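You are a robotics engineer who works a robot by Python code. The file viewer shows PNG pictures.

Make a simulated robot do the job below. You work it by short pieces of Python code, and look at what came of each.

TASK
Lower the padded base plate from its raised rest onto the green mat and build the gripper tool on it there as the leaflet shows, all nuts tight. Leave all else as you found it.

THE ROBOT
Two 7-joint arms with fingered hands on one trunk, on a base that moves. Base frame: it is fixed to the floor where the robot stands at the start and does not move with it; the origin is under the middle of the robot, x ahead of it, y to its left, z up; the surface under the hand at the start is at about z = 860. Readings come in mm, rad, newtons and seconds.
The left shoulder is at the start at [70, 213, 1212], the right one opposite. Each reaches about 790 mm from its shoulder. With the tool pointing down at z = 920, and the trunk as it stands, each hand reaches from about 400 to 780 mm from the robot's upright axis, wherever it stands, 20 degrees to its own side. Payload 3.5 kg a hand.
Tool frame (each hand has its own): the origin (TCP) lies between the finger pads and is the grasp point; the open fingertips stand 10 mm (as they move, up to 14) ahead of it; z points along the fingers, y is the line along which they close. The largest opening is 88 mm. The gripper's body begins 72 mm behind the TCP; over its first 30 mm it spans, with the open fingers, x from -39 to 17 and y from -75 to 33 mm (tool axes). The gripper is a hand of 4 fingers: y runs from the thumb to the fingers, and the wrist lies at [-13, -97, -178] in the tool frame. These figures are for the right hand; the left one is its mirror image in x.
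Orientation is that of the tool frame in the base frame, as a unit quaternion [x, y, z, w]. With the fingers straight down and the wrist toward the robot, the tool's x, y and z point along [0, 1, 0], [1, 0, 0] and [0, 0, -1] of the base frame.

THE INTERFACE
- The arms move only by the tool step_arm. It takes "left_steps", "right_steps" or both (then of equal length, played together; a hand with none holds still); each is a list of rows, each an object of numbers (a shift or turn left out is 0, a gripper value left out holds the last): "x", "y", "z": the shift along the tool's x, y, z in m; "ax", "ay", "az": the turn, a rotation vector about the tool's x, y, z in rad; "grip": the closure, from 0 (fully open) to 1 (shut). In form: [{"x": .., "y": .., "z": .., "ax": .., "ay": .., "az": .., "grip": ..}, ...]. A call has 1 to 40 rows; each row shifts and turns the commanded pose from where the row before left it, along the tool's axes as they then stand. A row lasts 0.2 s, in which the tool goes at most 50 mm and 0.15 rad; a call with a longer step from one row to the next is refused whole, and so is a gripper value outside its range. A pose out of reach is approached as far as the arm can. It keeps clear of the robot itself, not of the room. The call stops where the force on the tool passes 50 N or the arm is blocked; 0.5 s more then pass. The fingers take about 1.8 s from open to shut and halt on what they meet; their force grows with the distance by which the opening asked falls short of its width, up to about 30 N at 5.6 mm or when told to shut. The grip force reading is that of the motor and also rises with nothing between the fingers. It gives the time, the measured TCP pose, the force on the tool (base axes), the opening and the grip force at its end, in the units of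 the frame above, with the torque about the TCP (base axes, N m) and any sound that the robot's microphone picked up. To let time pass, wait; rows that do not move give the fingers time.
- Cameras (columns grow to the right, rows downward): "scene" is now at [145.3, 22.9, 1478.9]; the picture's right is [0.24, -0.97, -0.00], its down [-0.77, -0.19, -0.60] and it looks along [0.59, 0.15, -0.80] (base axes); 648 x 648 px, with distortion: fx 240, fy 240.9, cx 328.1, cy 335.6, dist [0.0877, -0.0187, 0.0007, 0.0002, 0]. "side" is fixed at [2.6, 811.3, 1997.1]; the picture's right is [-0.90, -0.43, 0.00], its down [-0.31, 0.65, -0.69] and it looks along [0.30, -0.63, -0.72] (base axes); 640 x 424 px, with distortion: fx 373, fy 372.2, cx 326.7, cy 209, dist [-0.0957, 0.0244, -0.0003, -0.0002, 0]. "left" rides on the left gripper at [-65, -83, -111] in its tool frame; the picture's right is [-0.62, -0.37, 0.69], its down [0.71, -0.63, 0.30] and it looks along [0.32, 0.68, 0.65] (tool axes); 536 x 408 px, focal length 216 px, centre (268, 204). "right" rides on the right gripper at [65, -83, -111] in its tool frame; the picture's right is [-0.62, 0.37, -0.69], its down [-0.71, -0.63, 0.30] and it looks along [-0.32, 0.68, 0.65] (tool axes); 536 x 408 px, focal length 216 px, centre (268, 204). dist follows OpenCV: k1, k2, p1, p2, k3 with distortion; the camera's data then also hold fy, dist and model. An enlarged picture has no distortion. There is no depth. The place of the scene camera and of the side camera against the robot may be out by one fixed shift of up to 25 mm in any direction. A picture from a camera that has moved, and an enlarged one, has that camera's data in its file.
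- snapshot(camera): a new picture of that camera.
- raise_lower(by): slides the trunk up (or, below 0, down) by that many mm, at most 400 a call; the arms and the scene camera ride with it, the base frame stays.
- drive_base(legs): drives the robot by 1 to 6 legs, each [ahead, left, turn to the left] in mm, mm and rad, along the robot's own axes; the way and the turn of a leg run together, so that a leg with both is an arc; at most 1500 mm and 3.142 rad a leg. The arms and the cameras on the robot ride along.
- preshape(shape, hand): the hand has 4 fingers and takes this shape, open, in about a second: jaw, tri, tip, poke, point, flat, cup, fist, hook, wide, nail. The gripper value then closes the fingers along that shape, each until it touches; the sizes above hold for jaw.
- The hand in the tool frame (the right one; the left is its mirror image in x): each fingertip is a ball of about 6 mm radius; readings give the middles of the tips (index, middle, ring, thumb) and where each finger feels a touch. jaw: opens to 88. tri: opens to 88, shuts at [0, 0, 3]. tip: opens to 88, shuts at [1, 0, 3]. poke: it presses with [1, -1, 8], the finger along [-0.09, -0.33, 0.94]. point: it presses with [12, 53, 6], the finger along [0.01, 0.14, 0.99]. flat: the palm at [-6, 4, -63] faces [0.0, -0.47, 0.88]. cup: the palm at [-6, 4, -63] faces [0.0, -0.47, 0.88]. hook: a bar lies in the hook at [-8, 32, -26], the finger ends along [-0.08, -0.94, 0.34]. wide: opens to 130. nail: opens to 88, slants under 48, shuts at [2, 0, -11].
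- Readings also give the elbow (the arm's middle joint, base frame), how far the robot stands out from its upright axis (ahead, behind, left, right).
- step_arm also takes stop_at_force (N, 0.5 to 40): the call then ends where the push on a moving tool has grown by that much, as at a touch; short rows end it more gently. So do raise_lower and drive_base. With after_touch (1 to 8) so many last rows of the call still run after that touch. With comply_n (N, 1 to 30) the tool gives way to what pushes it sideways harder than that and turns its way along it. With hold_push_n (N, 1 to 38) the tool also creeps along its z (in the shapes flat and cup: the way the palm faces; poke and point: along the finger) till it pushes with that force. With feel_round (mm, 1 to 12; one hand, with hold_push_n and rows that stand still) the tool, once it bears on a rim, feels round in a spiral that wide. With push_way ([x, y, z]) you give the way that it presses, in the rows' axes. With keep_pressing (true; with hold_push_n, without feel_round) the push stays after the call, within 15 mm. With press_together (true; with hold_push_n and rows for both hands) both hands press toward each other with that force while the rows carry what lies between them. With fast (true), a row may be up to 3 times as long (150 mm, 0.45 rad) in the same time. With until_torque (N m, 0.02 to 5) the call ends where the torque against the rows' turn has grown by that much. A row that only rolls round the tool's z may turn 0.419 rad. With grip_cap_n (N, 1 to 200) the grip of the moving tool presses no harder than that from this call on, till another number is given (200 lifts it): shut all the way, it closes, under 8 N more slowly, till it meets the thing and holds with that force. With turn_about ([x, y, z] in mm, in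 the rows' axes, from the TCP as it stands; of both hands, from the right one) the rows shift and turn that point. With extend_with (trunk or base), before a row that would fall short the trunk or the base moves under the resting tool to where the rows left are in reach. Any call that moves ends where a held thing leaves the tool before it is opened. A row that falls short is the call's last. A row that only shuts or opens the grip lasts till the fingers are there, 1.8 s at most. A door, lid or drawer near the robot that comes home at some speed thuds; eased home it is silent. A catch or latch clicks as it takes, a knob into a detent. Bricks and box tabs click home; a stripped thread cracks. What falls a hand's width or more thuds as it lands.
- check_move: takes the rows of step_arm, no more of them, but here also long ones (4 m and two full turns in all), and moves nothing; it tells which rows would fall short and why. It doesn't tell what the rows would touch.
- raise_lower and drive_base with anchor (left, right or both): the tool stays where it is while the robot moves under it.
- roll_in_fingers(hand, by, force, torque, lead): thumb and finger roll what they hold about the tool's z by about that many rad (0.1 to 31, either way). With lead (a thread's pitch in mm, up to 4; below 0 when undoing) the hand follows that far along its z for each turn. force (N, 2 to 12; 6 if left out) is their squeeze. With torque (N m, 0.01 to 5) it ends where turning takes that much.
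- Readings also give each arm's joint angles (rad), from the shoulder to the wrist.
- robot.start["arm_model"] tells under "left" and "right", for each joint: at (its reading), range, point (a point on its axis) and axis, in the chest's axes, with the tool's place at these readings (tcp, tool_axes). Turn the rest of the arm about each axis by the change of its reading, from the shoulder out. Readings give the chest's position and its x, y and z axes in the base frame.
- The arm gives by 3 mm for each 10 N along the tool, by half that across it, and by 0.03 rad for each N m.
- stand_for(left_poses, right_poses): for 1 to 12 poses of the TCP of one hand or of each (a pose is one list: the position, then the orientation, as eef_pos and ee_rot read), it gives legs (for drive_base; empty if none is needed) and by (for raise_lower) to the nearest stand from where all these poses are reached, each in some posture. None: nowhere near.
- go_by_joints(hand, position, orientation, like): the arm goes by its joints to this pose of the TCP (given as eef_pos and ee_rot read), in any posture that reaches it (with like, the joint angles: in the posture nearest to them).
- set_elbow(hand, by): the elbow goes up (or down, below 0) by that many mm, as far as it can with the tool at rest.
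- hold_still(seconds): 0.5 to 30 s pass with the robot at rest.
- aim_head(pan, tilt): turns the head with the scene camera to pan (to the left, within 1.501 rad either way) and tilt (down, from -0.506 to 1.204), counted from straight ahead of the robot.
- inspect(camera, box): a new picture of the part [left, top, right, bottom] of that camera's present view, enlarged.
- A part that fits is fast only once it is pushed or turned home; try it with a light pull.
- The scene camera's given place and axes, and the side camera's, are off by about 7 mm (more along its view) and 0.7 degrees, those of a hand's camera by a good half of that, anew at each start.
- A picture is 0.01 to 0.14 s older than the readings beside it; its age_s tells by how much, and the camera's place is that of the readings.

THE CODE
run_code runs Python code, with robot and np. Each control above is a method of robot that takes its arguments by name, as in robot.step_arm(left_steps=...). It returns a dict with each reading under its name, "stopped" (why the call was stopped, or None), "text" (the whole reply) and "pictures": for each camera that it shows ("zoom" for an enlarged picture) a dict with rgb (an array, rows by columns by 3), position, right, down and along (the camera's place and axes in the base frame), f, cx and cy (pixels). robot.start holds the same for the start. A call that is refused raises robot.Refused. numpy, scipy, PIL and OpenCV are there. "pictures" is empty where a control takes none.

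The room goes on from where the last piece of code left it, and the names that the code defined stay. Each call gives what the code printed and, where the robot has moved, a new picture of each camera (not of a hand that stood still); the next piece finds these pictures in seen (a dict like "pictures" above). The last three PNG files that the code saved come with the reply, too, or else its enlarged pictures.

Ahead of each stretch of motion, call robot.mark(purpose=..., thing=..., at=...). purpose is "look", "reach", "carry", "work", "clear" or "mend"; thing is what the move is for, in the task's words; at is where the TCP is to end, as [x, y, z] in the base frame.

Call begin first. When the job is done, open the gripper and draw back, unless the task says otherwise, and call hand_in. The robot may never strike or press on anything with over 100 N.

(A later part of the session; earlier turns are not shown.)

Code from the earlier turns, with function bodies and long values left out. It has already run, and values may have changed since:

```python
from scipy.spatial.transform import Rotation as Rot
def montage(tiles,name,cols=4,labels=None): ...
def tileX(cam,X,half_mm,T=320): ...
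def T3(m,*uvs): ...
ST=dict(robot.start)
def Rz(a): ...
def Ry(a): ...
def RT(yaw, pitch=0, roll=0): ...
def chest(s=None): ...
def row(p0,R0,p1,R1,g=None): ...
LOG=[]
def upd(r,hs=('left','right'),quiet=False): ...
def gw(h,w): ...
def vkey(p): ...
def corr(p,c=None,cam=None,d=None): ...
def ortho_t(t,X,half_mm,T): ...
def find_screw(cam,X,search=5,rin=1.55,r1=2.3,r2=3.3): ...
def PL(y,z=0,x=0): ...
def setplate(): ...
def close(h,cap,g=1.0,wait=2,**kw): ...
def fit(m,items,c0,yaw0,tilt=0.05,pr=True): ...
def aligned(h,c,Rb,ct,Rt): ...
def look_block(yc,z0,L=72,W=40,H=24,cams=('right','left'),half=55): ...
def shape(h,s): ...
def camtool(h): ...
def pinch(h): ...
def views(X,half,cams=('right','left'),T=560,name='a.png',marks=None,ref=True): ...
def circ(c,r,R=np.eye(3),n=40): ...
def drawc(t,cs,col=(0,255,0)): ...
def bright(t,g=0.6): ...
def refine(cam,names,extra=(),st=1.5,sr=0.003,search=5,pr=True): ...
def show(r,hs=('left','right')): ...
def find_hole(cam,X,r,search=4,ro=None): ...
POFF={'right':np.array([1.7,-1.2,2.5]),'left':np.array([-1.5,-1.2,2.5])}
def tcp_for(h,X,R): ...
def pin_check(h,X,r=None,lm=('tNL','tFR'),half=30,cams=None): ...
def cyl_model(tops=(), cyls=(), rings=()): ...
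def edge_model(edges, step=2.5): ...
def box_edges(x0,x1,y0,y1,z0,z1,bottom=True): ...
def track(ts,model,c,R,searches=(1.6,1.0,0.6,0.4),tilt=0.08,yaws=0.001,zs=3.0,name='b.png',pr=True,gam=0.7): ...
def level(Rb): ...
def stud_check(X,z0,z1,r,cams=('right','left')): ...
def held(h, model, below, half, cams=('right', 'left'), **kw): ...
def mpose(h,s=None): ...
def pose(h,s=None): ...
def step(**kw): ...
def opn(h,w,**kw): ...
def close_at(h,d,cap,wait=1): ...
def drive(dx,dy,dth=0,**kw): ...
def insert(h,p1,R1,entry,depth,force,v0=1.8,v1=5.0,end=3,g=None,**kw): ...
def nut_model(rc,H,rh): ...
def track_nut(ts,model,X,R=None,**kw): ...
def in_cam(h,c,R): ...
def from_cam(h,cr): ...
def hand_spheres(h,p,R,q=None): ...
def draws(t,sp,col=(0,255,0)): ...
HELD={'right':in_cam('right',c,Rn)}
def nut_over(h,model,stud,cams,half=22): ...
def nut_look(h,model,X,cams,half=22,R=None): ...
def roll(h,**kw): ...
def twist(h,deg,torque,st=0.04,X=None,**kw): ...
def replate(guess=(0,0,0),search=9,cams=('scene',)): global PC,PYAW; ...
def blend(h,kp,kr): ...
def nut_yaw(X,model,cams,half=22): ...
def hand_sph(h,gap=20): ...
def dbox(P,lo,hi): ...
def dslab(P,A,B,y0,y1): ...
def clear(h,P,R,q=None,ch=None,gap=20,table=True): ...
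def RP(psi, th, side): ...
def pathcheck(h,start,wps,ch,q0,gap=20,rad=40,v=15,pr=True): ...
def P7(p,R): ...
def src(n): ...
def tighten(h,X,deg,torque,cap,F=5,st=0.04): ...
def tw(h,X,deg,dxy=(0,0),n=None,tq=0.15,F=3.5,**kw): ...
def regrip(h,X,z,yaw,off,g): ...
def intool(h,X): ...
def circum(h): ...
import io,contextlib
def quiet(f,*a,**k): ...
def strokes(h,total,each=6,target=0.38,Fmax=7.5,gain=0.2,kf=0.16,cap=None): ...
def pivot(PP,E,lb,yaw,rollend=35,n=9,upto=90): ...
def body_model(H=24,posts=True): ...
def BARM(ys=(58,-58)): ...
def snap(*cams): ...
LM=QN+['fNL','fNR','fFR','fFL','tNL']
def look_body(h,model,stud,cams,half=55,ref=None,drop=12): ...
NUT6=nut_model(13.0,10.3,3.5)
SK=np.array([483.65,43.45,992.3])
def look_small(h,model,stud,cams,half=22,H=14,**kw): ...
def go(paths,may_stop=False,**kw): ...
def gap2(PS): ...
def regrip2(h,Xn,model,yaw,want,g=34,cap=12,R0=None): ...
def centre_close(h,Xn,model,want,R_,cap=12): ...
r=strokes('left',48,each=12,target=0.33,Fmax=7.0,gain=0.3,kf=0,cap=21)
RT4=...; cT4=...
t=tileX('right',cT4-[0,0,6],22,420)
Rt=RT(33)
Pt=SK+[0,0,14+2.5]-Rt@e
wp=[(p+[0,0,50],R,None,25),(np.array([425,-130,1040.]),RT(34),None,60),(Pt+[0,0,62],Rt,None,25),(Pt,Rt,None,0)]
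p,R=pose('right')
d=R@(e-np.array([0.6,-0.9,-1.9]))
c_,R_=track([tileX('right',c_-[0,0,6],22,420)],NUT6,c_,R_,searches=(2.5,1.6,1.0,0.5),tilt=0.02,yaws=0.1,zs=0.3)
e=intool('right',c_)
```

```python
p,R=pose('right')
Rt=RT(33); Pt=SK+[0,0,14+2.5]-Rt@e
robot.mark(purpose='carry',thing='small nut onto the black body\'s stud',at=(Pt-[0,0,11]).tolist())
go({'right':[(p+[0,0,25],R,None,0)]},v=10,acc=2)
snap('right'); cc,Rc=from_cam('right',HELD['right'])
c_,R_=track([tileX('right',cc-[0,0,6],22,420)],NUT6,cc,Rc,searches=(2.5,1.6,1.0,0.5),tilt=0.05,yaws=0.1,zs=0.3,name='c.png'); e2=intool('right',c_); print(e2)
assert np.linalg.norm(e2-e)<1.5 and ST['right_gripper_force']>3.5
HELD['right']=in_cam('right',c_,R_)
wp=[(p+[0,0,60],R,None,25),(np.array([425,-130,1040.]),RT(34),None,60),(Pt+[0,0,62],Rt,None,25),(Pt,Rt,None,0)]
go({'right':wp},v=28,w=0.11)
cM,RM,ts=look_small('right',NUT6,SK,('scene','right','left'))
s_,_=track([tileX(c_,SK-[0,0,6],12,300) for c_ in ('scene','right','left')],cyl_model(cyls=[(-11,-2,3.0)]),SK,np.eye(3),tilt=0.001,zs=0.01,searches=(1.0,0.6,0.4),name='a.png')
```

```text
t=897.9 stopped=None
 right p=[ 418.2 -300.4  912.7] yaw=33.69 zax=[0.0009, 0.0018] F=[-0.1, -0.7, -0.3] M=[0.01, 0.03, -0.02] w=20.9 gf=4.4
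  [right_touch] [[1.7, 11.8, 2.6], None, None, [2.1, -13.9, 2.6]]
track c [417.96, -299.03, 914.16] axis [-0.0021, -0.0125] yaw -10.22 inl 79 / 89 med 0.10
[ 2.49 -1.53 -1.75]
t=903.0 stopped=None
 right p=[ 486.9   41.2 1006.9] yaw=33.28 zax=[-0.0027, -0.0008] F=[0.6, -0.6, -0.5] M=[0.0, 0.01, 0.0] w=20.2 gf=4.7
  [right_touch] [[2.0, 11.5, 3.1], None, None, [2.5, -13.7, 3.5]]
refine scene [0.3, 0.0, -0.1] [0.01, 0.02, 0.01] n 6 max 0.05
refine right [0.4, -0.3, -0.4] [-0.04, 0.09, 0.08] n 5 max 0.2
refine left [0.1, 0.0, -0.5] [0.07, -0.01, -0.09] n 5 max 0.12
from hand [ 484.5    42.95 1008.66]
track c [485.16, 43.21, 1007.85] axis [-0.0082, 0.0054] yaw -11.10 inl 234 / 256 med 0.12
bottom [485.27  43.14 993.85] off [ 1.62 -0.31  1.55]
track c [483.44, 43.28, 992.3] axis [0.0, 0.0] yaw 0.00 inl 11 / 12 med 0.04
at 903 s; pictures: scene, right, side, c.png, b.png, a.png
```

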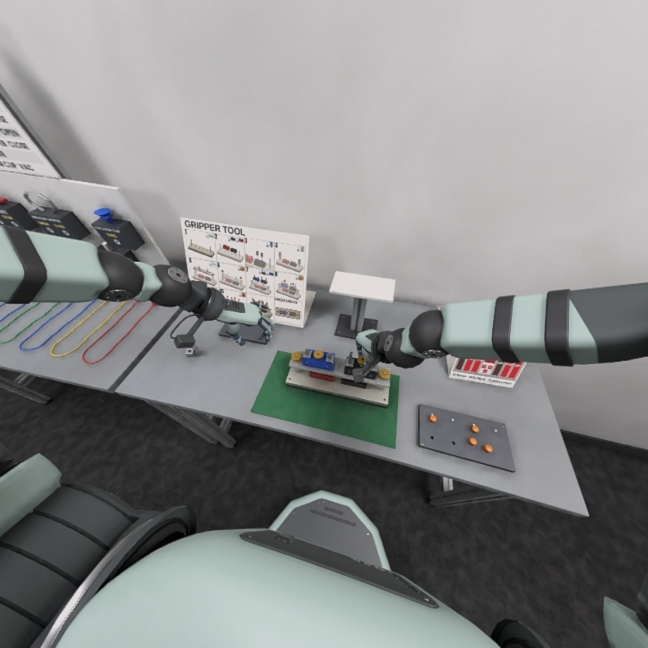

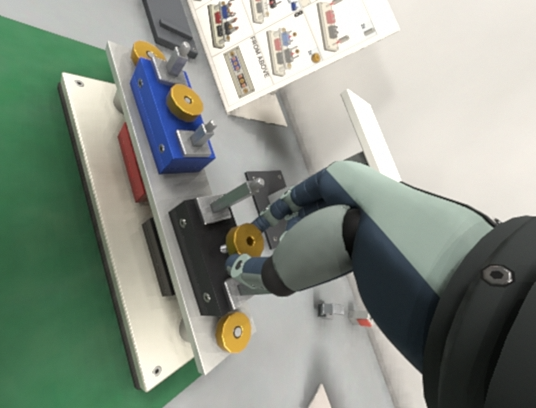

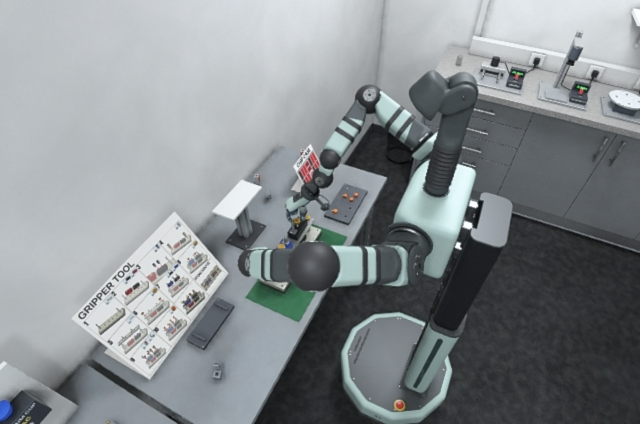

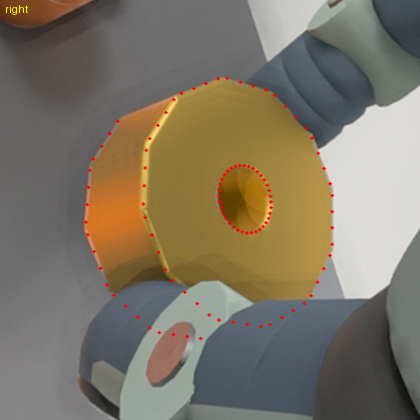

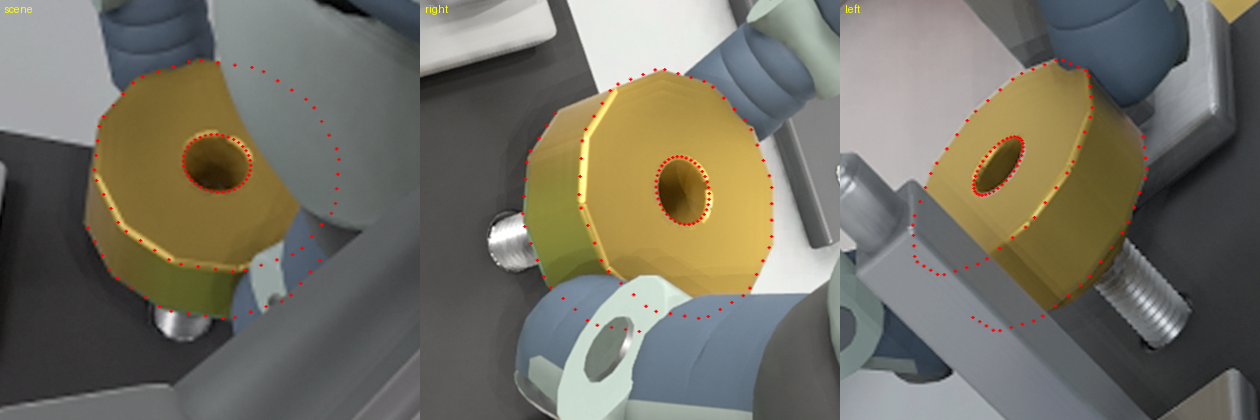

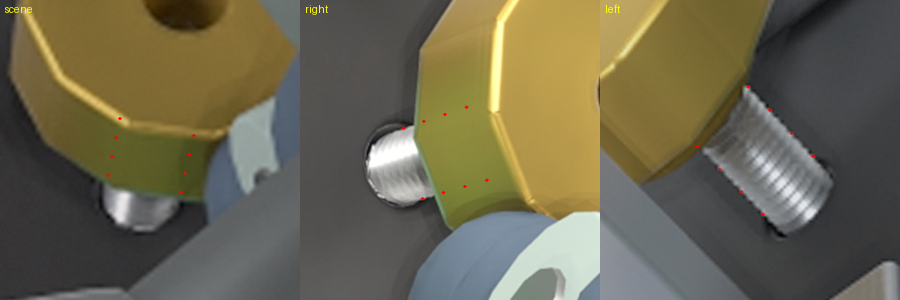

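```python
SK=np.array([483.5,43.3,992.3])
p,R=pose('right'); p1=p+np.array([-1.85,0.15,0])
r=insert('right',p1,R,entry=15,depth=12,force=2.5,v0=1.5)
cM2,RM2,ts=look_small('right',NUT6,SK,('scene','right','left'))
print(intool('right',cM2),ST['right_fingertips'])
snap('side')
X=np.array([483.7,12.3,1030])
montage([bright(tileX(c_,X,40,420),0.7) for c_ in ('scene','left','side')],'a.png',cols=3)
```

```text
t=904.8 stopped=stopped in row 7 (right hand): the force on the tool changed by as much as was asked; the commanded pose now lies on the row's line, as far along as the tool got
 right p=[ 485.4   42.5 1005.4] yaw=33.28 zax=[-0.0027, -0.0008] F=[1.2, 0.0, 0.8] M=[-0.02, -0.01, -0.01] w=17.4 gf=6.1
  [right_touch] [[2.1, 9.8, 4.6], None, None, [2.0, -12.0, 3.5]]
went down 1.5 of 12
refine scene [0.4, 0.1, -0.1] [0.0, 0.02, 0.01] n 6 max 0.11
refine right [-1.1, -1.4, 0.0] [-0.02, 0.18, 0.0] n 5 max 0.2
refine left [0.2, -0.0, -0.6] [0.05, -0.0, -0.1] n 5 max 0.14
from hand [ 483.87   43.84 1005.24]
track c [483.93, 42.78, 1003.27] axis [-0.2209, -0.0488] yaw -15.49 inl 68 / 87 med 0.17
bottom [487.02  43.46 989.63] off [ 3.52  0.16 -2.67]
[ 1.43 -1.34  1.03] [[0.6, 13.3, 3.8], [-7.1, -2.4, -48.4], [-21.1, -4.4, -55.3], [0.5, -15.9, 1.9]]
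at 905 s; pictures: scene, side, b.png, a.png
```

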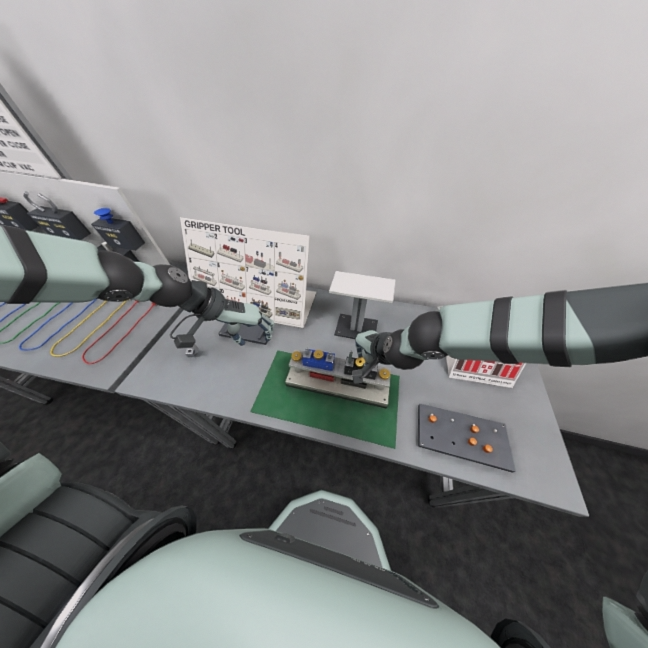

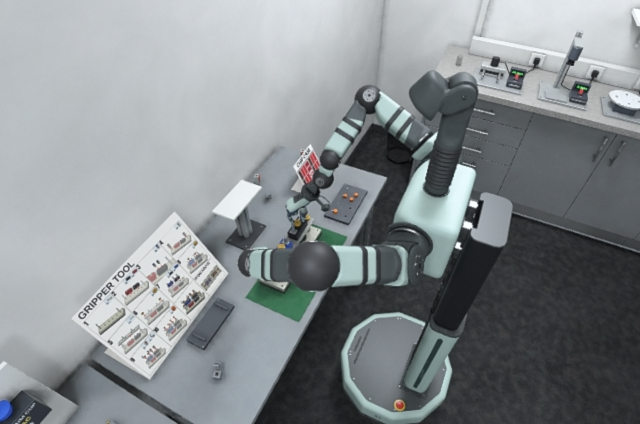

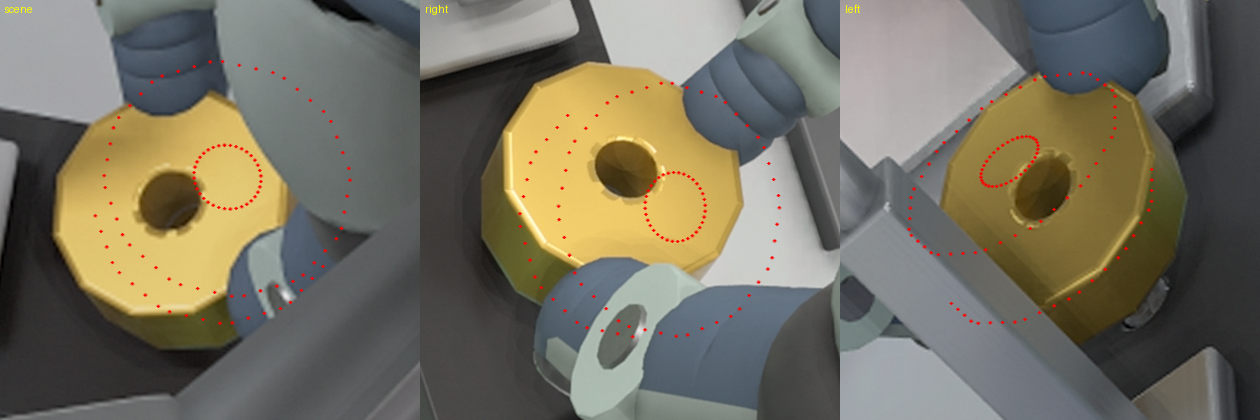

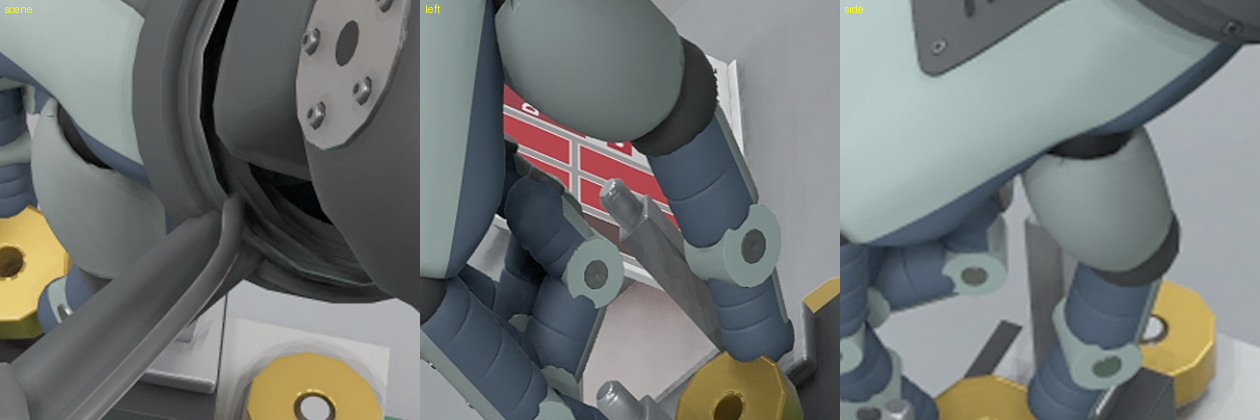

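```python
m='b.png'
top,e_=T3(m,(171,203),(626,169),(1043,189)); print(top,e_)
p,R=pose('right'); best=[]
for ang in (15,22,30):
    Rg_=Rot.from_rotvec(R[:,1]*np.radians(-ang)).as_matrix()
    if (Rg_[:,2]@R[:,0])<0: Rg_=Rg_.T
    for y0 in (-11,-1,-21):
        buf=io.StringIO()
        with contextlib.redirect_stdout(buf): c_,R_=track(ts,NUT6,top,Rg_@Rz(y0),searches=(2.5,1.6,1.0,0.6,0.4),tilt=0.2,yaws=0.15)
        s=buf.getvalue(); best.append((int(s.split('inl')[1].split('/')[0]),c_,R_))
_,cM3,RM3=max(best,key=lambda b:b[0])
cM3,RM3=track(ts,NUT6,cM3,RM3,searches=(0.8,0.5),tilt=0.2,yaws=0.15)
print('tilt',np.degrees(np.arccos(RM3[2,2])),'axis in tool',R.T@RM3[:,2],'bottom',cM3-14*RM3[:,2],'stud top in nut',RM3.T@(SK-cM3))
print('in tool',intool('right',cM3)); print('tips in nut',[(RM3.T@(pinch('right')+R@(np.array(t)-POFF['right'])-cM3)).round(1) for t in np.array(ST['right_fingertips'])[[0,3]]])
```

```text
[ 480.74   48.05 1001.35] [0.1, 0.1, 0.0]
track c [480.7, 48.19, 1001.64] axis [-0.1911, 0.3611] yaw -9.29 inl 245 / 263 med 0.10
tilt 24.113217823804774 axis in tool [ 0.41  0.04 -0.91] bottom [483.38  43.14 988.86] stud top in nut [  0.99  -0.9  -10.83]
in tool [ 7.72 -1.07  2.66]
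tips in nut [array([14.6,  5.9, -3.4]), array([ -5.7, -15.3,  -2.8])]
at 905 s; pictures: b.png
```

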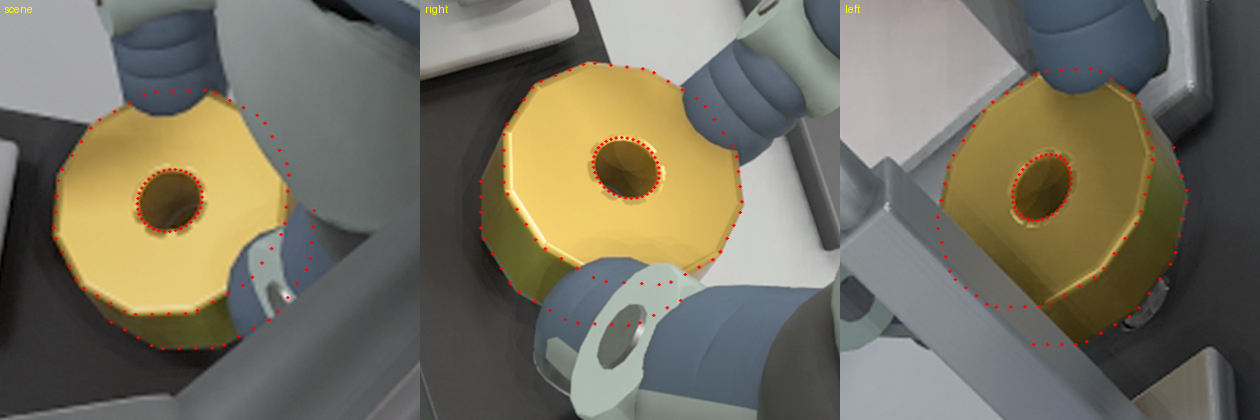

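```python
robot.mark(purpose='mend',thing='right the small nut that leans on the black body\'s stud',at=[488.2,38.3,1003])
p,R=pose('right'); xh=R[:,0].copy(); xh[2]=0
def arc(a): a=np.radians(a); return xh*(-6.5*np.cos(a)+10.9*np.sin(a))+np.array([0,0,6.5*np.sin(a)+10.9*np.cos(a)])
rows=[];pp=p
for a in (20,16,12,8):
    q=p+arc(a)-arc(24.1); rows.append(row(pp,R,q,R)); pp=q
r=upd(step(right_steps=rows+[{'x':0}]),('right',))
snap('scene','right','left')
for c_ in ('scene','right','left'): refine(c_,LM,pr=False)
def refit(ts,bot,R,angs,y0s=(-9,)):
    best=[]
    for ang in angs:
        Rg_=Rot.from_rotvec(R[:,1]*np.radians(-ang)).as_matrix()
        if (Rg_[:,2]@R[:,0])*ang<0: Rg_=Rg_.T
        for y0 in y0s:
            buf=io.StringIO()
            with contextlib.redirect_stdout(buf): c_,R_=track(ts,NUT6,bot+14*Rg_[:,2],Rg_@Rz(y0),searches=(2.5,1.6,1.0,0.6,0.4),tilt=0.2,yaws=0.15)
            s=buf.getvalue(); best.append((int(s.split('inl')[1].split('/')[0]),c_,R_))
    _,c_,R_=max(best,key=lambda b:b[0]); c_,R_=track(ts,NUT6,c_,R_,searches=(0.8,0.5),tilt=0.2,yaws=0.15)
    print('tilt',np.degrees(np.arccos(R_[2,2])).round(1),'bottom',c_-14*R_[:,2],'in tool',intool('right',c_),ST['right_fingertips']); return c_,R_
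ts=[tileX(c_,SK+[0,0,4],22,420) for c_ in ('scene','right','left')]
cM4,RM4=refit(ts,np.array([483.4,43.2,988.9]),R,(4,12,22))
```

```text
t=905.9 stopped=None
 right p=[ 485.6   40.1 1003.9] yaw=33.28 zax=[-0.0027, -0.0008] F=[0.2, 1.0, -1.1] M=[0.0, -0.01, -0.04] w=17.4 gf=5.1
  [right_touch] [[0.7, 9.5, 3.0], None, None, [2.2, -10.8, 2.7]]
track c [481.42, 46.47, 1001.18] axis [-0.1409, 0.2524] yaw -13.34 inl 236 / 259 med 0.10
tilt 16.8 bottom [483.4   42.93 987.77] in tool [ 8.12 -0.72  2.2 ] [[0.1, 13.3, 3.1], [-7.1, -2.4, -48.4], [-20.6, -3.9, -54.2], [1.0, -15.9, 2.1]]
at 906 s; pictures: scene, side, b.png
```

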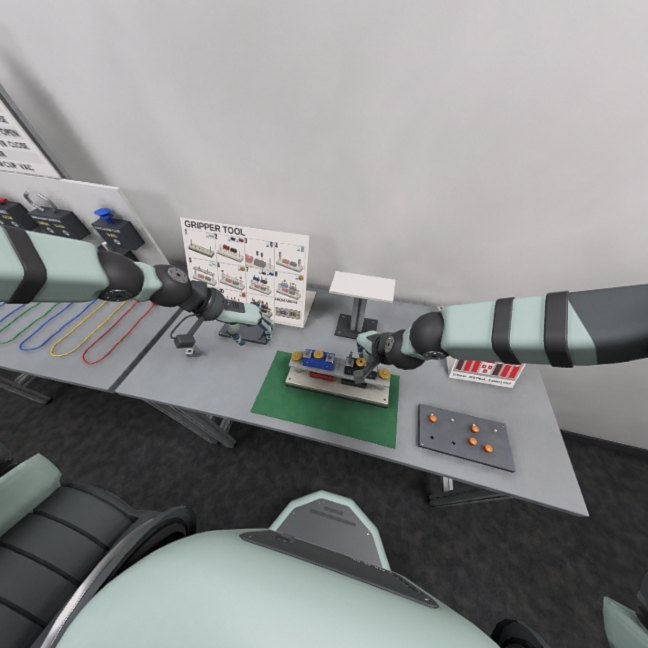

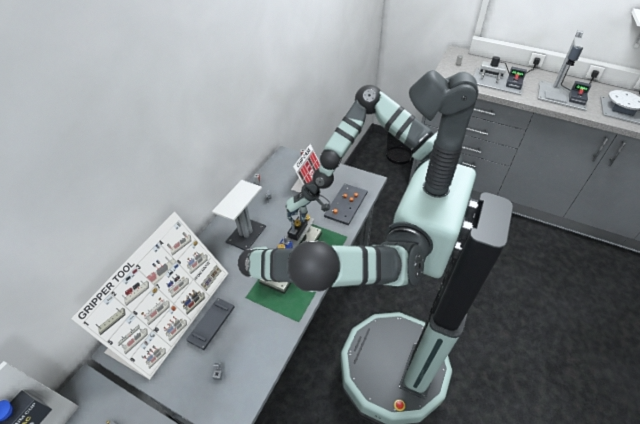

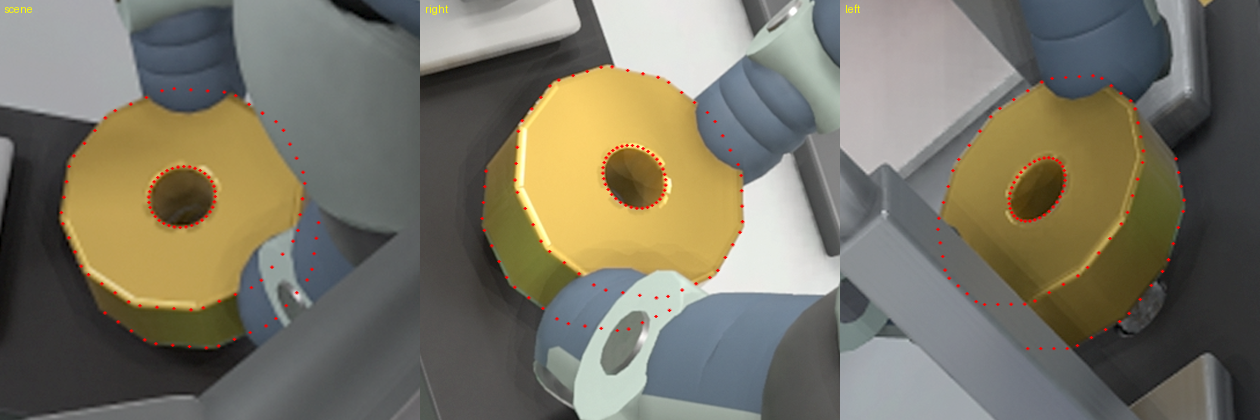

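```python
p,R=pose('right')
rows=[];pp=p
for k in range(1,6):
    q=p+xh*(-3.9*k/5)+np.array([0,0,-2.6*k/5]); rows.append(row(pp,R,q,R)); pp=q
r=upd(step(right_steps=rows+[{'x':0}],stop_at_force=4),('right',))
snap('scene','right','left')
for c_ in ('scene','right','left'): refine(c_,LM,pr=False)
ts=[tileX(c_,SK+[0,0,2],22,420) for c_ in ('scene','right','left')]
cM5,RM5=refit(ts,np.array([483.4,43.2,986.5]),R,(1,7,14),(-13,))
```

```text
t=907.3 stopped=None
 right p=[489.6  36.1 999.5] yaw=33.13 zax=[-0.0027, -0.0008] F=[0.1, -0.3, 1.3] M=[0.02, -0.03, -0.01] w=17.2 gf=4.9
  [right_touch] [[1.6, 8.7, 3.5], None, None, [1.8, -11.3, 1.7]]
track c [482.92, 44.37, 998.87] axis [-0.0454, 0.0906] yaw -13.99 inl 265 / 278 med 0.10
tilt 5.8 bottom [483.56  43.1  984.94] in tool [ 9.95 -0.59  1.5 ] [[0.2, 11.6, 2.6], [-7.1, -2.4, -48.4], [-20.6, -3.9, -54.2], [1.7, -14.4, 2.6]]
at 907 s; pictures: scene, right, side, b.png
```

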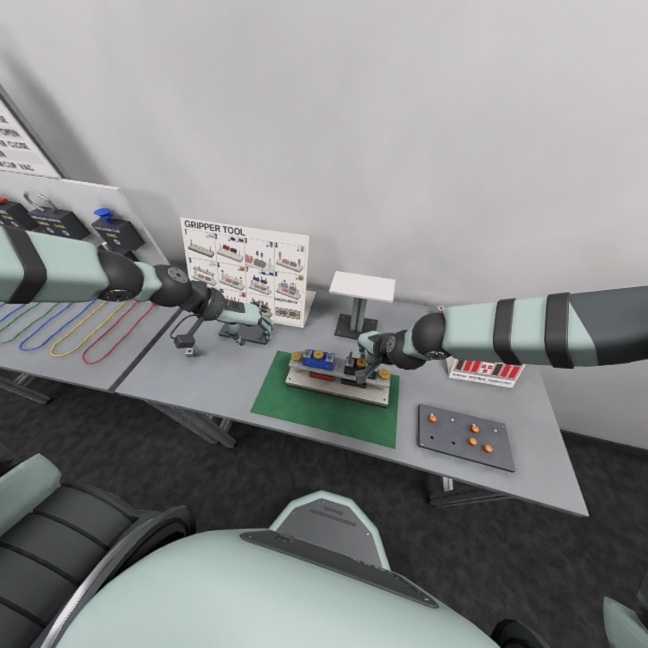

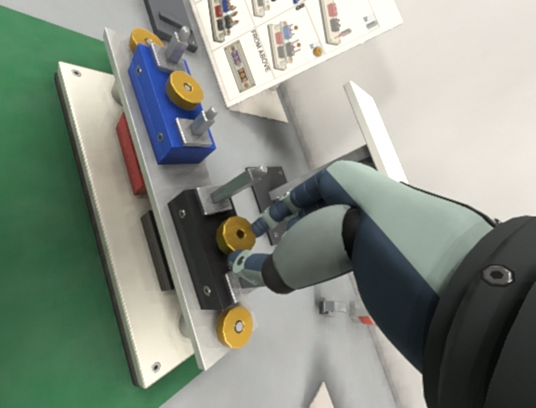

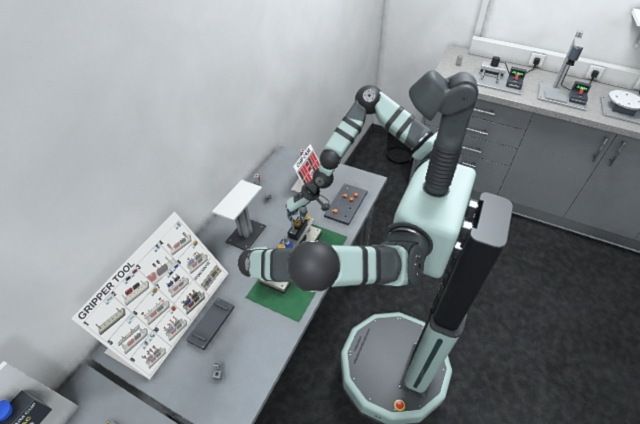

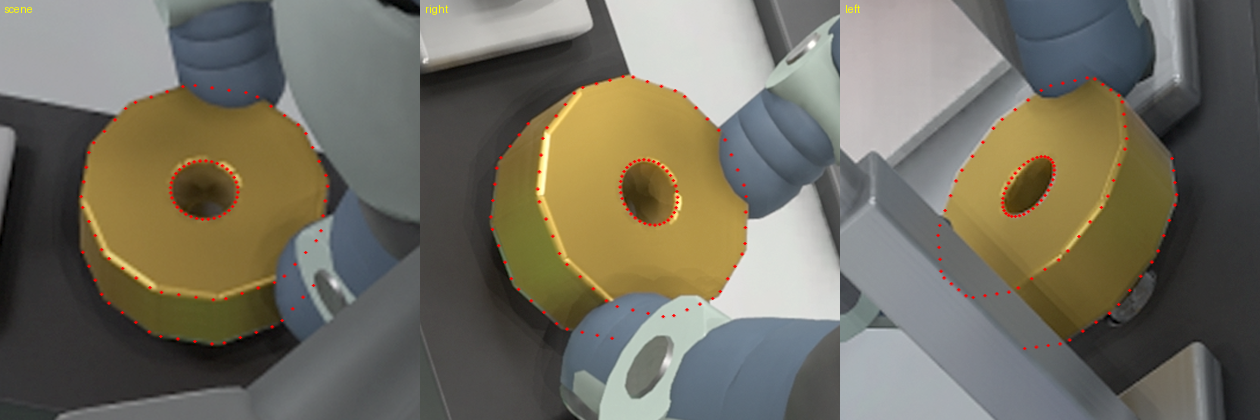

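```python
opn('right',33); blend('right',1,0.3)
p,R=pose('right'); e=intool('right',np.array([SK[0],SK[1],997.7])); print(e)
d=R@(e-np.array([1.3,-0.6,-1.8]))
robot.mark(purpose='reach',thing='small nut on the black body\'s stud, to screw it down',at=(p+d).tolist())
go({'right':[(p+d,R,None,0)]},v=4,acc=1)
snap('scene','right','left')
for c_ in ('scene','right','left'): refine(c_,LM,pr=False)
ts=[tileX(c_,SK+[0,0,0],22,420) for c_ in ('scene','right','left')]
cM6,RM6=refit(ts,np.array([483.4,43.2,983.7]),R,(0.1,5),(-14,))
```

```text
[ 8.74 -0.68  2.67]
t=909.9 stopped=None
 right p=[484.3  41.7 997. ] yaw=33.28 zax=[-0.0027, -0.0008] F=[1.1, 0.4, -0.2] M=[-0.03, -0.03, -0.01] w=33.7 gf=0.1
track c [483.28, 43.7, 997.95] axis [0.0063, 0.0057] yaw -13.84 inl 258 / 277 med 0.11
tilt 0.5 bottom [483.19  43.62 983.95] in tool [ 1.28 -0.95 -1.6 ] [[0.4, 22.0, 2.7], [-7.2, -3.9, -40.2], [-20.9, -4.9, -47.0], [0.7, -22.8, 1.5]]
at 910 s; pictures: scene, right, side, b.png
```

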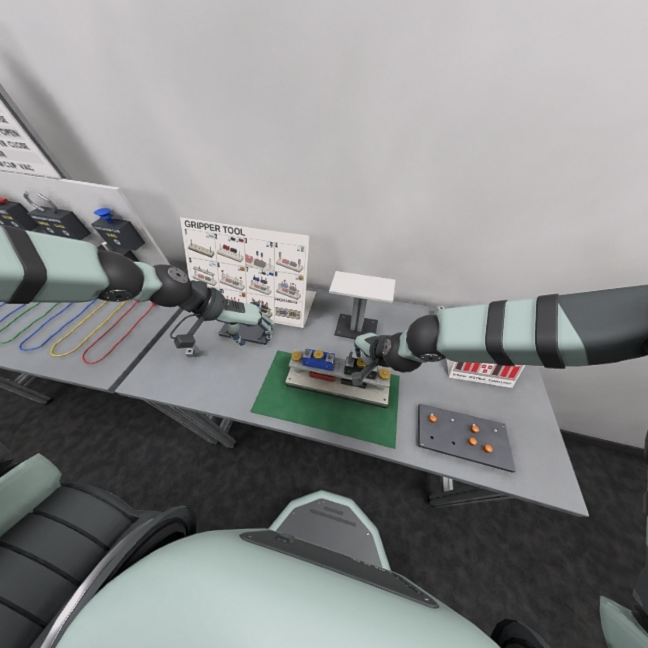

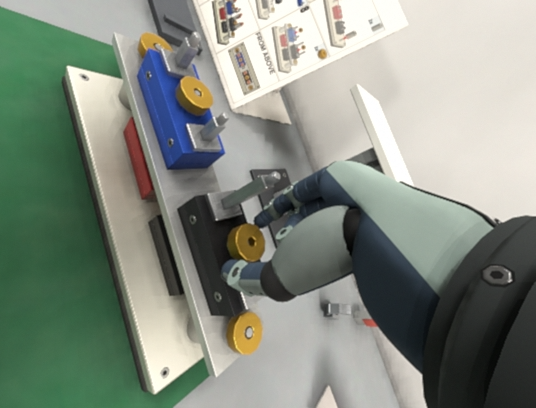

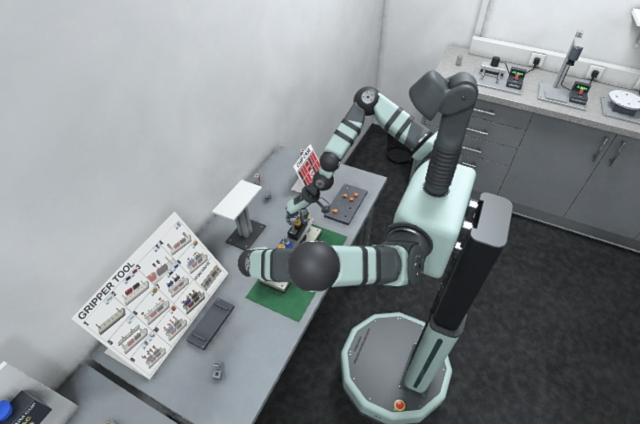

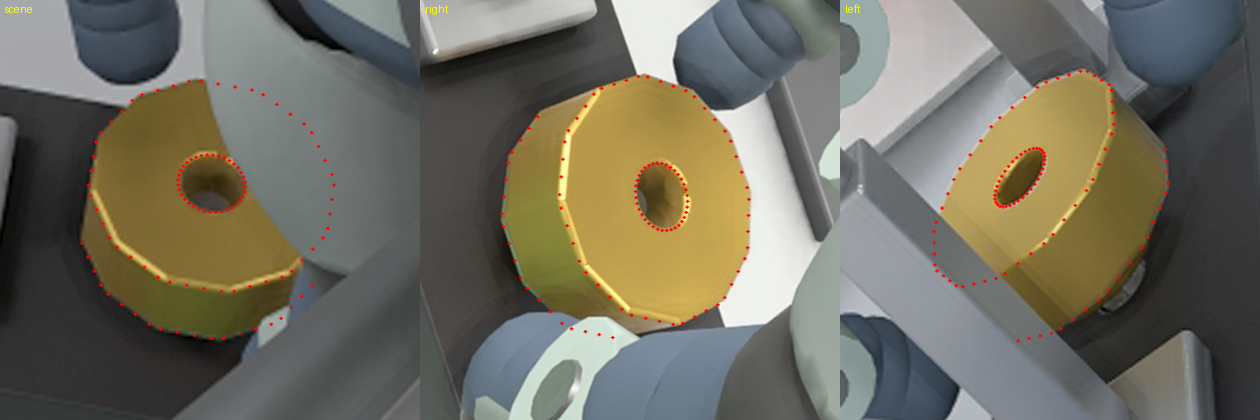

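```python
robot.mark(purpose='work',thing='screw the small nut down on the black body',at=[484.3,41.7,992.2])
p,R=pose('right')
upd(step(right_steps=[row(p,R,p-[0,0,0.9],R)]),('right',),quiet=True)
r=roll('right',by=12.6,force=7,torque=0.08,lead=1.25)
cM7,RM7=nut_look('right',NUT6,cM6-[0,0,2.4],('scene','right','left'),R=None)
print(intool('right',cM7))
```

```text
t=954.5 stopped=None
 right p=[484.2  41.4 994.3] yaw=33.03 zax=[-0.0037, -0.0026] F=[-0.9, -0.5, -0.4] M=[-0.01, 0.01, -0.02] w=20.2 gf=0.0
  [right_mean force] [-0.13, -0.25, 0.02]
  [right_touch] [None, None, None, [-11.0, -22.3, 9.8]]
  [fingers rolled] 12.549
  [strokes] 21
track c [483.36, 43.65, 995.3] axis [0.0028, 0.0112] yaw -7.92 inl 265 / 273 med 0.10
pinch-nut top [ 0.08 -0.65 -4.6 ]
[ 1.9  -0.63 -1.9 ]
at 955 s; pictures: scene, right, side, b.png
```

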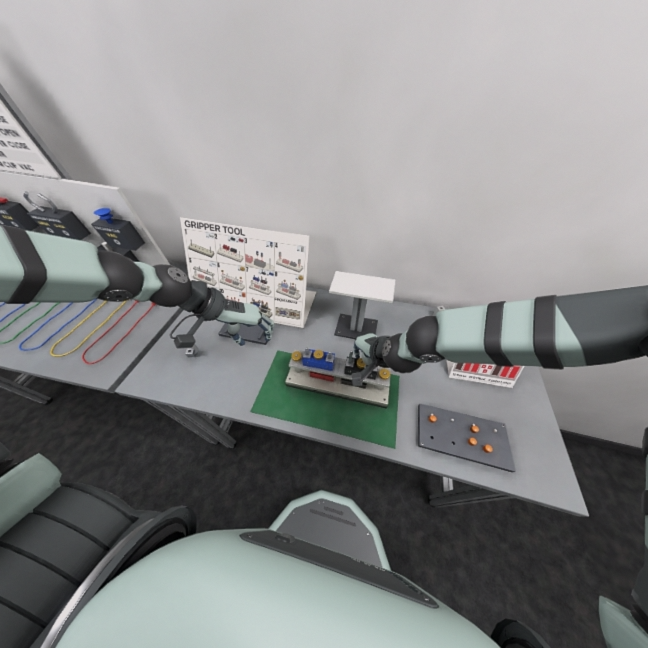

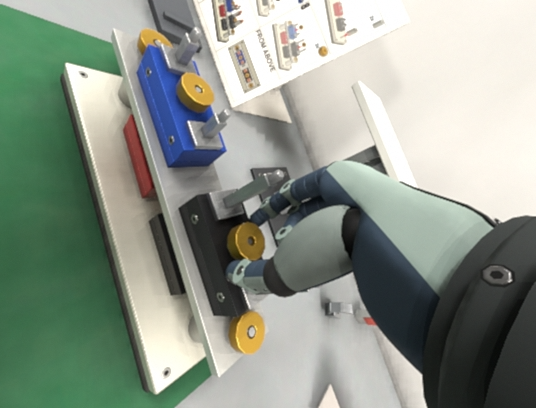

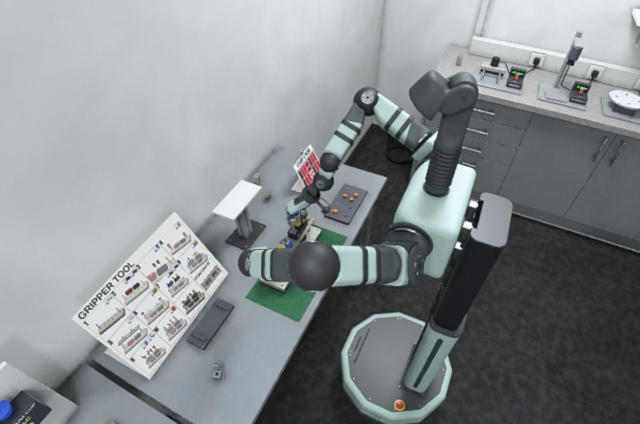

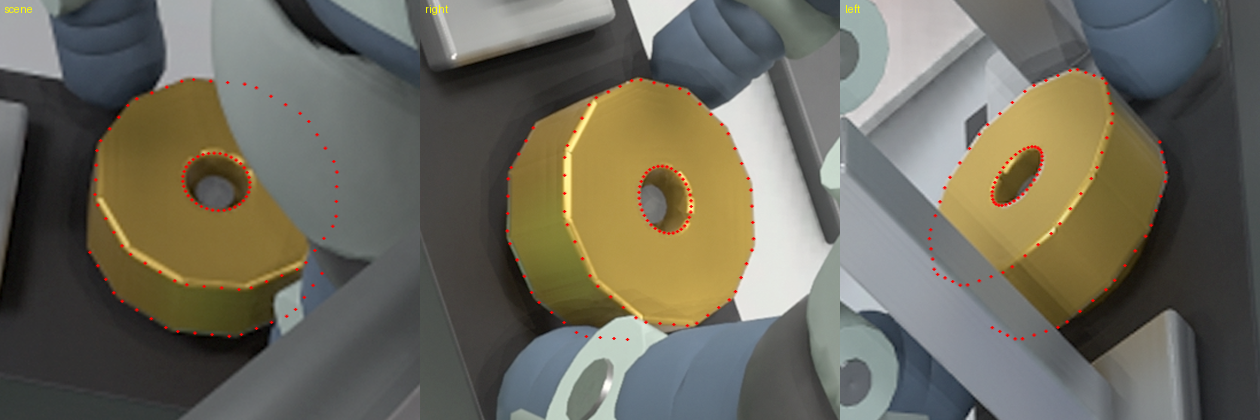

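```python
p,R=pose('right'); e=intool('right',cM7); X=p+R@e; R1=RT(25); pt=X-R1@np.array([1.5,-0.6,-1.7])
go({'right':[(pt,R1,None,0)]},v=4,w=0.08,acc=1)
print(ST.get('right_touch') if 'right_touch' in LOG[-1] else None)
r=roll('right',by=9.0,force=7,torque=0.08,lead=0.8)
cM8,RM8=nut_look('right',NUT6,cM7-[0,0,1.5],('scene','right','left'),R=None)
print(intool('right',cM8))
```

```text
t=955.8 stopped=None
 right p=[483.5  41.6 995.2] yaw=24.75 zax=[0.0, 0.0] F=[0.1, -0.3, 0.2] M=[0.0, -0.01, 0.02] w=30.7 gf=0.1
None
t=980.5 stopped=the twist at the wrist rose to the torque asked for
 right p=[483.6  41.7 994.8] yaw=24.91 zax=[0.0006, -0.0028] F=[-0.5, 1.8, -0.1] M=[-0.02, 0.05, 0.0] w=30.2 gf=0.0
  [right_mean force] [0.22, -0.57, 0.0]
  [right_touch] [None, None, [-24.9, -7.2, -33.5], None]
  [fingers rolled] 7.173
  [strokes] 11
track c [483.43, 43.48, 993.77] axis [0.0033, 0.007] yaw -6.89 inl 228 / 244 med 0.12
pinch-nut top [-0.28 -0.24 -2.94]
[ 1.4  -0.55 -0.24]
at 980 s; pictures: scene, right, side, b.png
```

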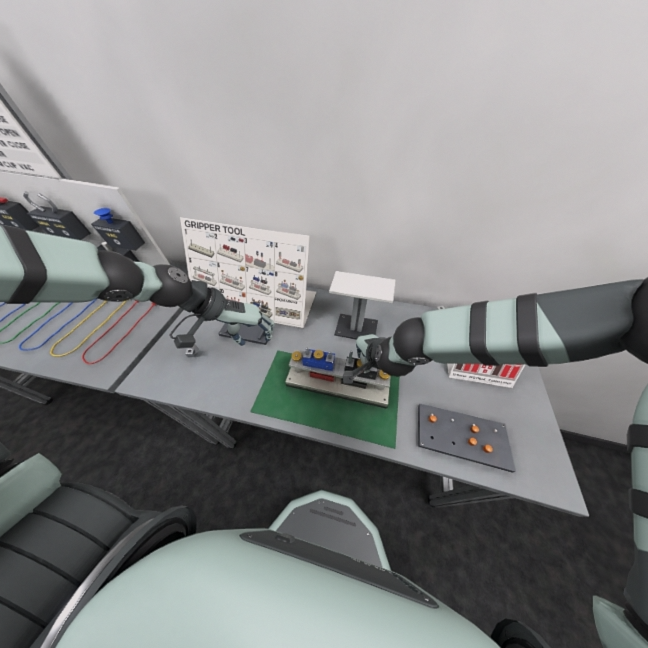

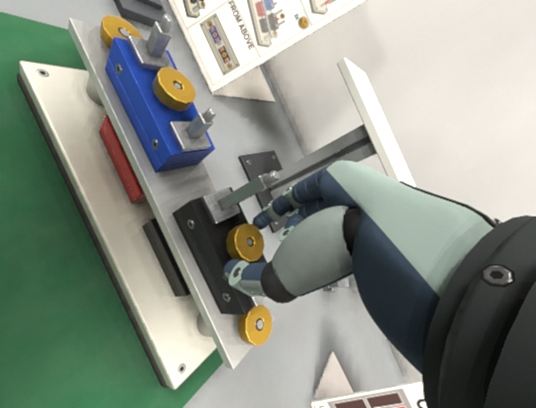

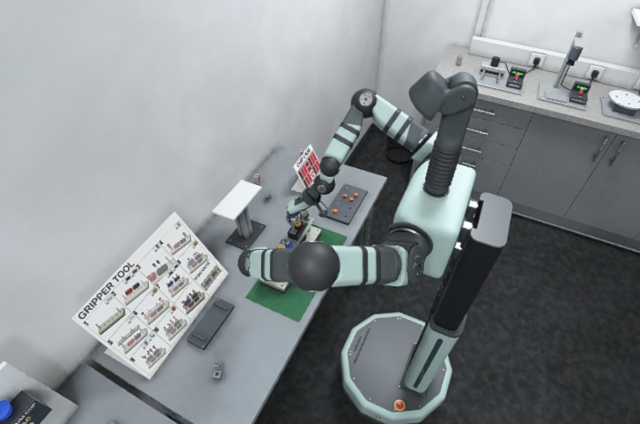

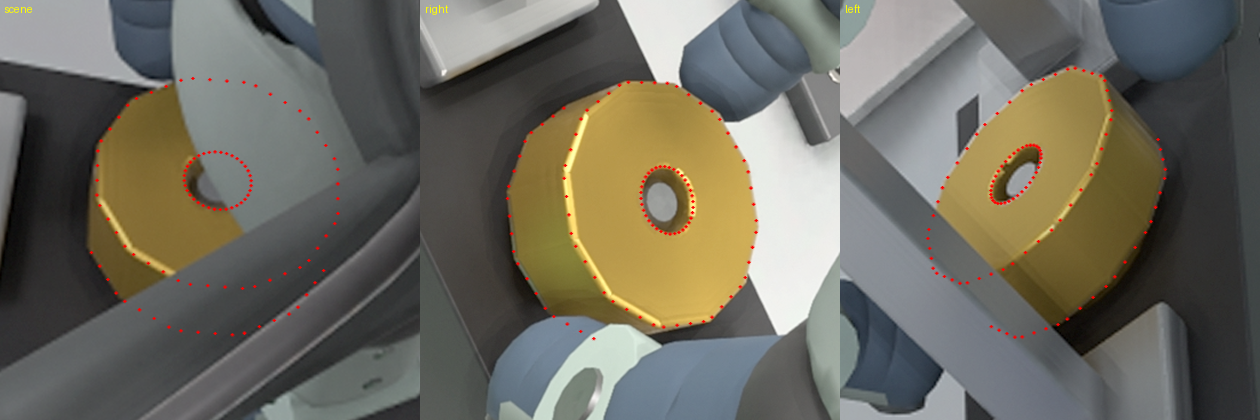

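```python
N6=np.array([483.45,43.45,993.8])
RtL=RT(23.5)@Ry(9); print(RtL.T@np.array([0,0,1.]))
want=np.array([1.2,-0.4,-0.8])
PtL=N6-RtL@want
p,R=pose('right'); pl,Rl=pose('left')
X=p+R@POFF['right']; R1=RT(31)
wr=[(tcp_for('right',X+[0,0,14],R1),R1,gw('right',34),6),(p+[0,0,70],R1,gw('right',45),25),(np.array([560,-110,1060.]),RT(25),gw('right',55),50),(np.array([640,-125,1020.]),RT(15),gw('right',60),0)]
wl=[(np.array([455,230,1085.]),RT(-30),gw('left',42),50),(PtL+[-4,40,85],RT(10)@Ry(6),gw('left',36),35),(PtL+[0,0,52],RtL,gw('left',35),15),(PtL+[0,0,14],RtL,gw('left',35),0)]
ch=chest(ST)
pathcheck('right',(p,R),wr,ch,np.array(ST['right_joint angles']),gap=22)
pathcheck('left',(pl,Rl),wl,ch,np.array(ST['left_joint angles']),gap=22)
PS=go({'right':wr,'left':wl},v=25,w=0.11,dry=True); print(gap2(PS))
```

```text
[ 0.16  0.   -0.99]
right ikerr 0.0 [1.98, 0.43, 0.72, 1.41, 0.48, -0.02, -0.75] {'tool': (-1, 19, [484.0, 42.0, 997.0])}
left ikerr 0.1 [2.11, -0.37, 0.83, 1.58, 1.18, -0.1, 0.62] {'tool': (6, 21, [484.0, 43.0, 1007.0])}
18 every row is in reach
left fingertips at the last pose, as now bent (base frame): [[512.0, 48.0, 1004.0], [507.0, 61.0, 1006.0], [473.0, 53.0, 1058.0], [457.0, 32.0, 1006.0]]
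right fingertips at the last pose, as now bent (base frame): [[660.0, -120.0, 1014.0], [640.0, -134.0, 1061.0], [640.0, -147.0, 1067.0], [619.0, -131.0, 1016.0]]
29.678957638359535
at 980 s; pictures: scene, side
```

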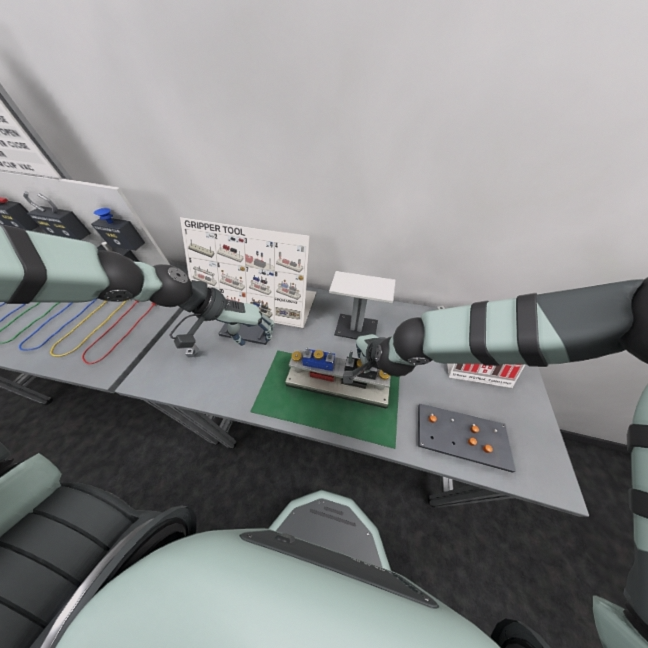

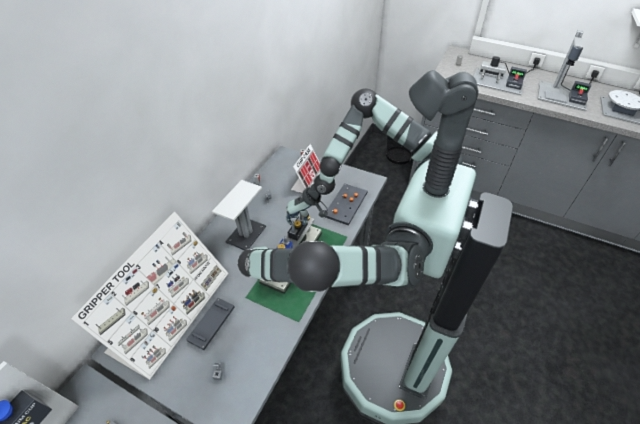

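```python
wr[-1]=(np.array([640,-150,1030.]),RT(22),gw('right',60),0); wr[-2]=(np.array([555,-110,1065.]),RT(27),gw('right',55),50)
PS=quiet(go,{'right':wr,'left':[(np.array([462,200,1085.]),RT(-20),gw('left',42),0)]},v=26,w=0.11,dry=True); print(gap2(PS))
robot.mark(purpose='reach',thing='left hand: small nut on the black body, to tighten it; right hand: toward the hook finger',at=PtL.tolist())
go({'right':wr,'left':[(np.array([462,200,1085.]),RT(-20),gw('left',42),0)]},v=26,w=0.11)
PS=quiet(go,{'left':wl[1:],'right':[pose('right')+(None,0)]},v=22,w=0.11,dry=True); print(gap2(PS)); assert gap2(PS)>40
go({'left':wl[1:]},v=22,w=0.11)
snap('left','side'); refine('left',LM)
c_,R_=track([tileX('left',N6-[0,0,6],22,420)],NUT6,N6,level(RM8),searches=(2,1.2,0.6,0.4),tilt=0.003,yaws=0.1,zs=0.2)
e=intool('left',c_); print(e, 'touch' in LOG[-1])
montage([bright(tileX(c_,np.array([483.3,74.5,1030]),40,420),0.7) for c_ in ('left','side')],'a.png',cols=2)
```

```text
181.16063855065892
t=984.8 stopped=None
 right p=[ 640.4 -150.8 1027.1] yaw=21.92 zax=[0.0022, 0.0033] F=[-0.5, -0.4, 0.6] M=[-0.02, -0.06, 0.04] w=61.4 gf=0.1
 left p=[ 461.8  200.8 1085.3] yaw=-20.20 zax=[-0.001, -0.0056] F=[-0.1, 0.1, 0.5] M=[0.01, -0.02, -0.02] w=43.2 gf=0.1
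66.79410387056983
t=988.9 stopped=None
 left p=[ 483.5   42.1 1008.6] yaw=23.18 zax=[-0.0654, 0.1435] F=[-0.1, -0.2, 0.0] M=[-0.02, -0.02, 0.02] w=36.2 gf=0.1
refine left [1.4, 1.1, 1.0] [-0.23, 0.09, -0.06] n 6 max 0.21
track c [483.53, 43.42, 993.87] axis [0.0008, 0.0005] yaw -7.14 inl 85 / 89 med 0.10
[-2.71  0.5  14.23] False
at 989 s; pictures: scene, right, left, side, b.png, a.png
```

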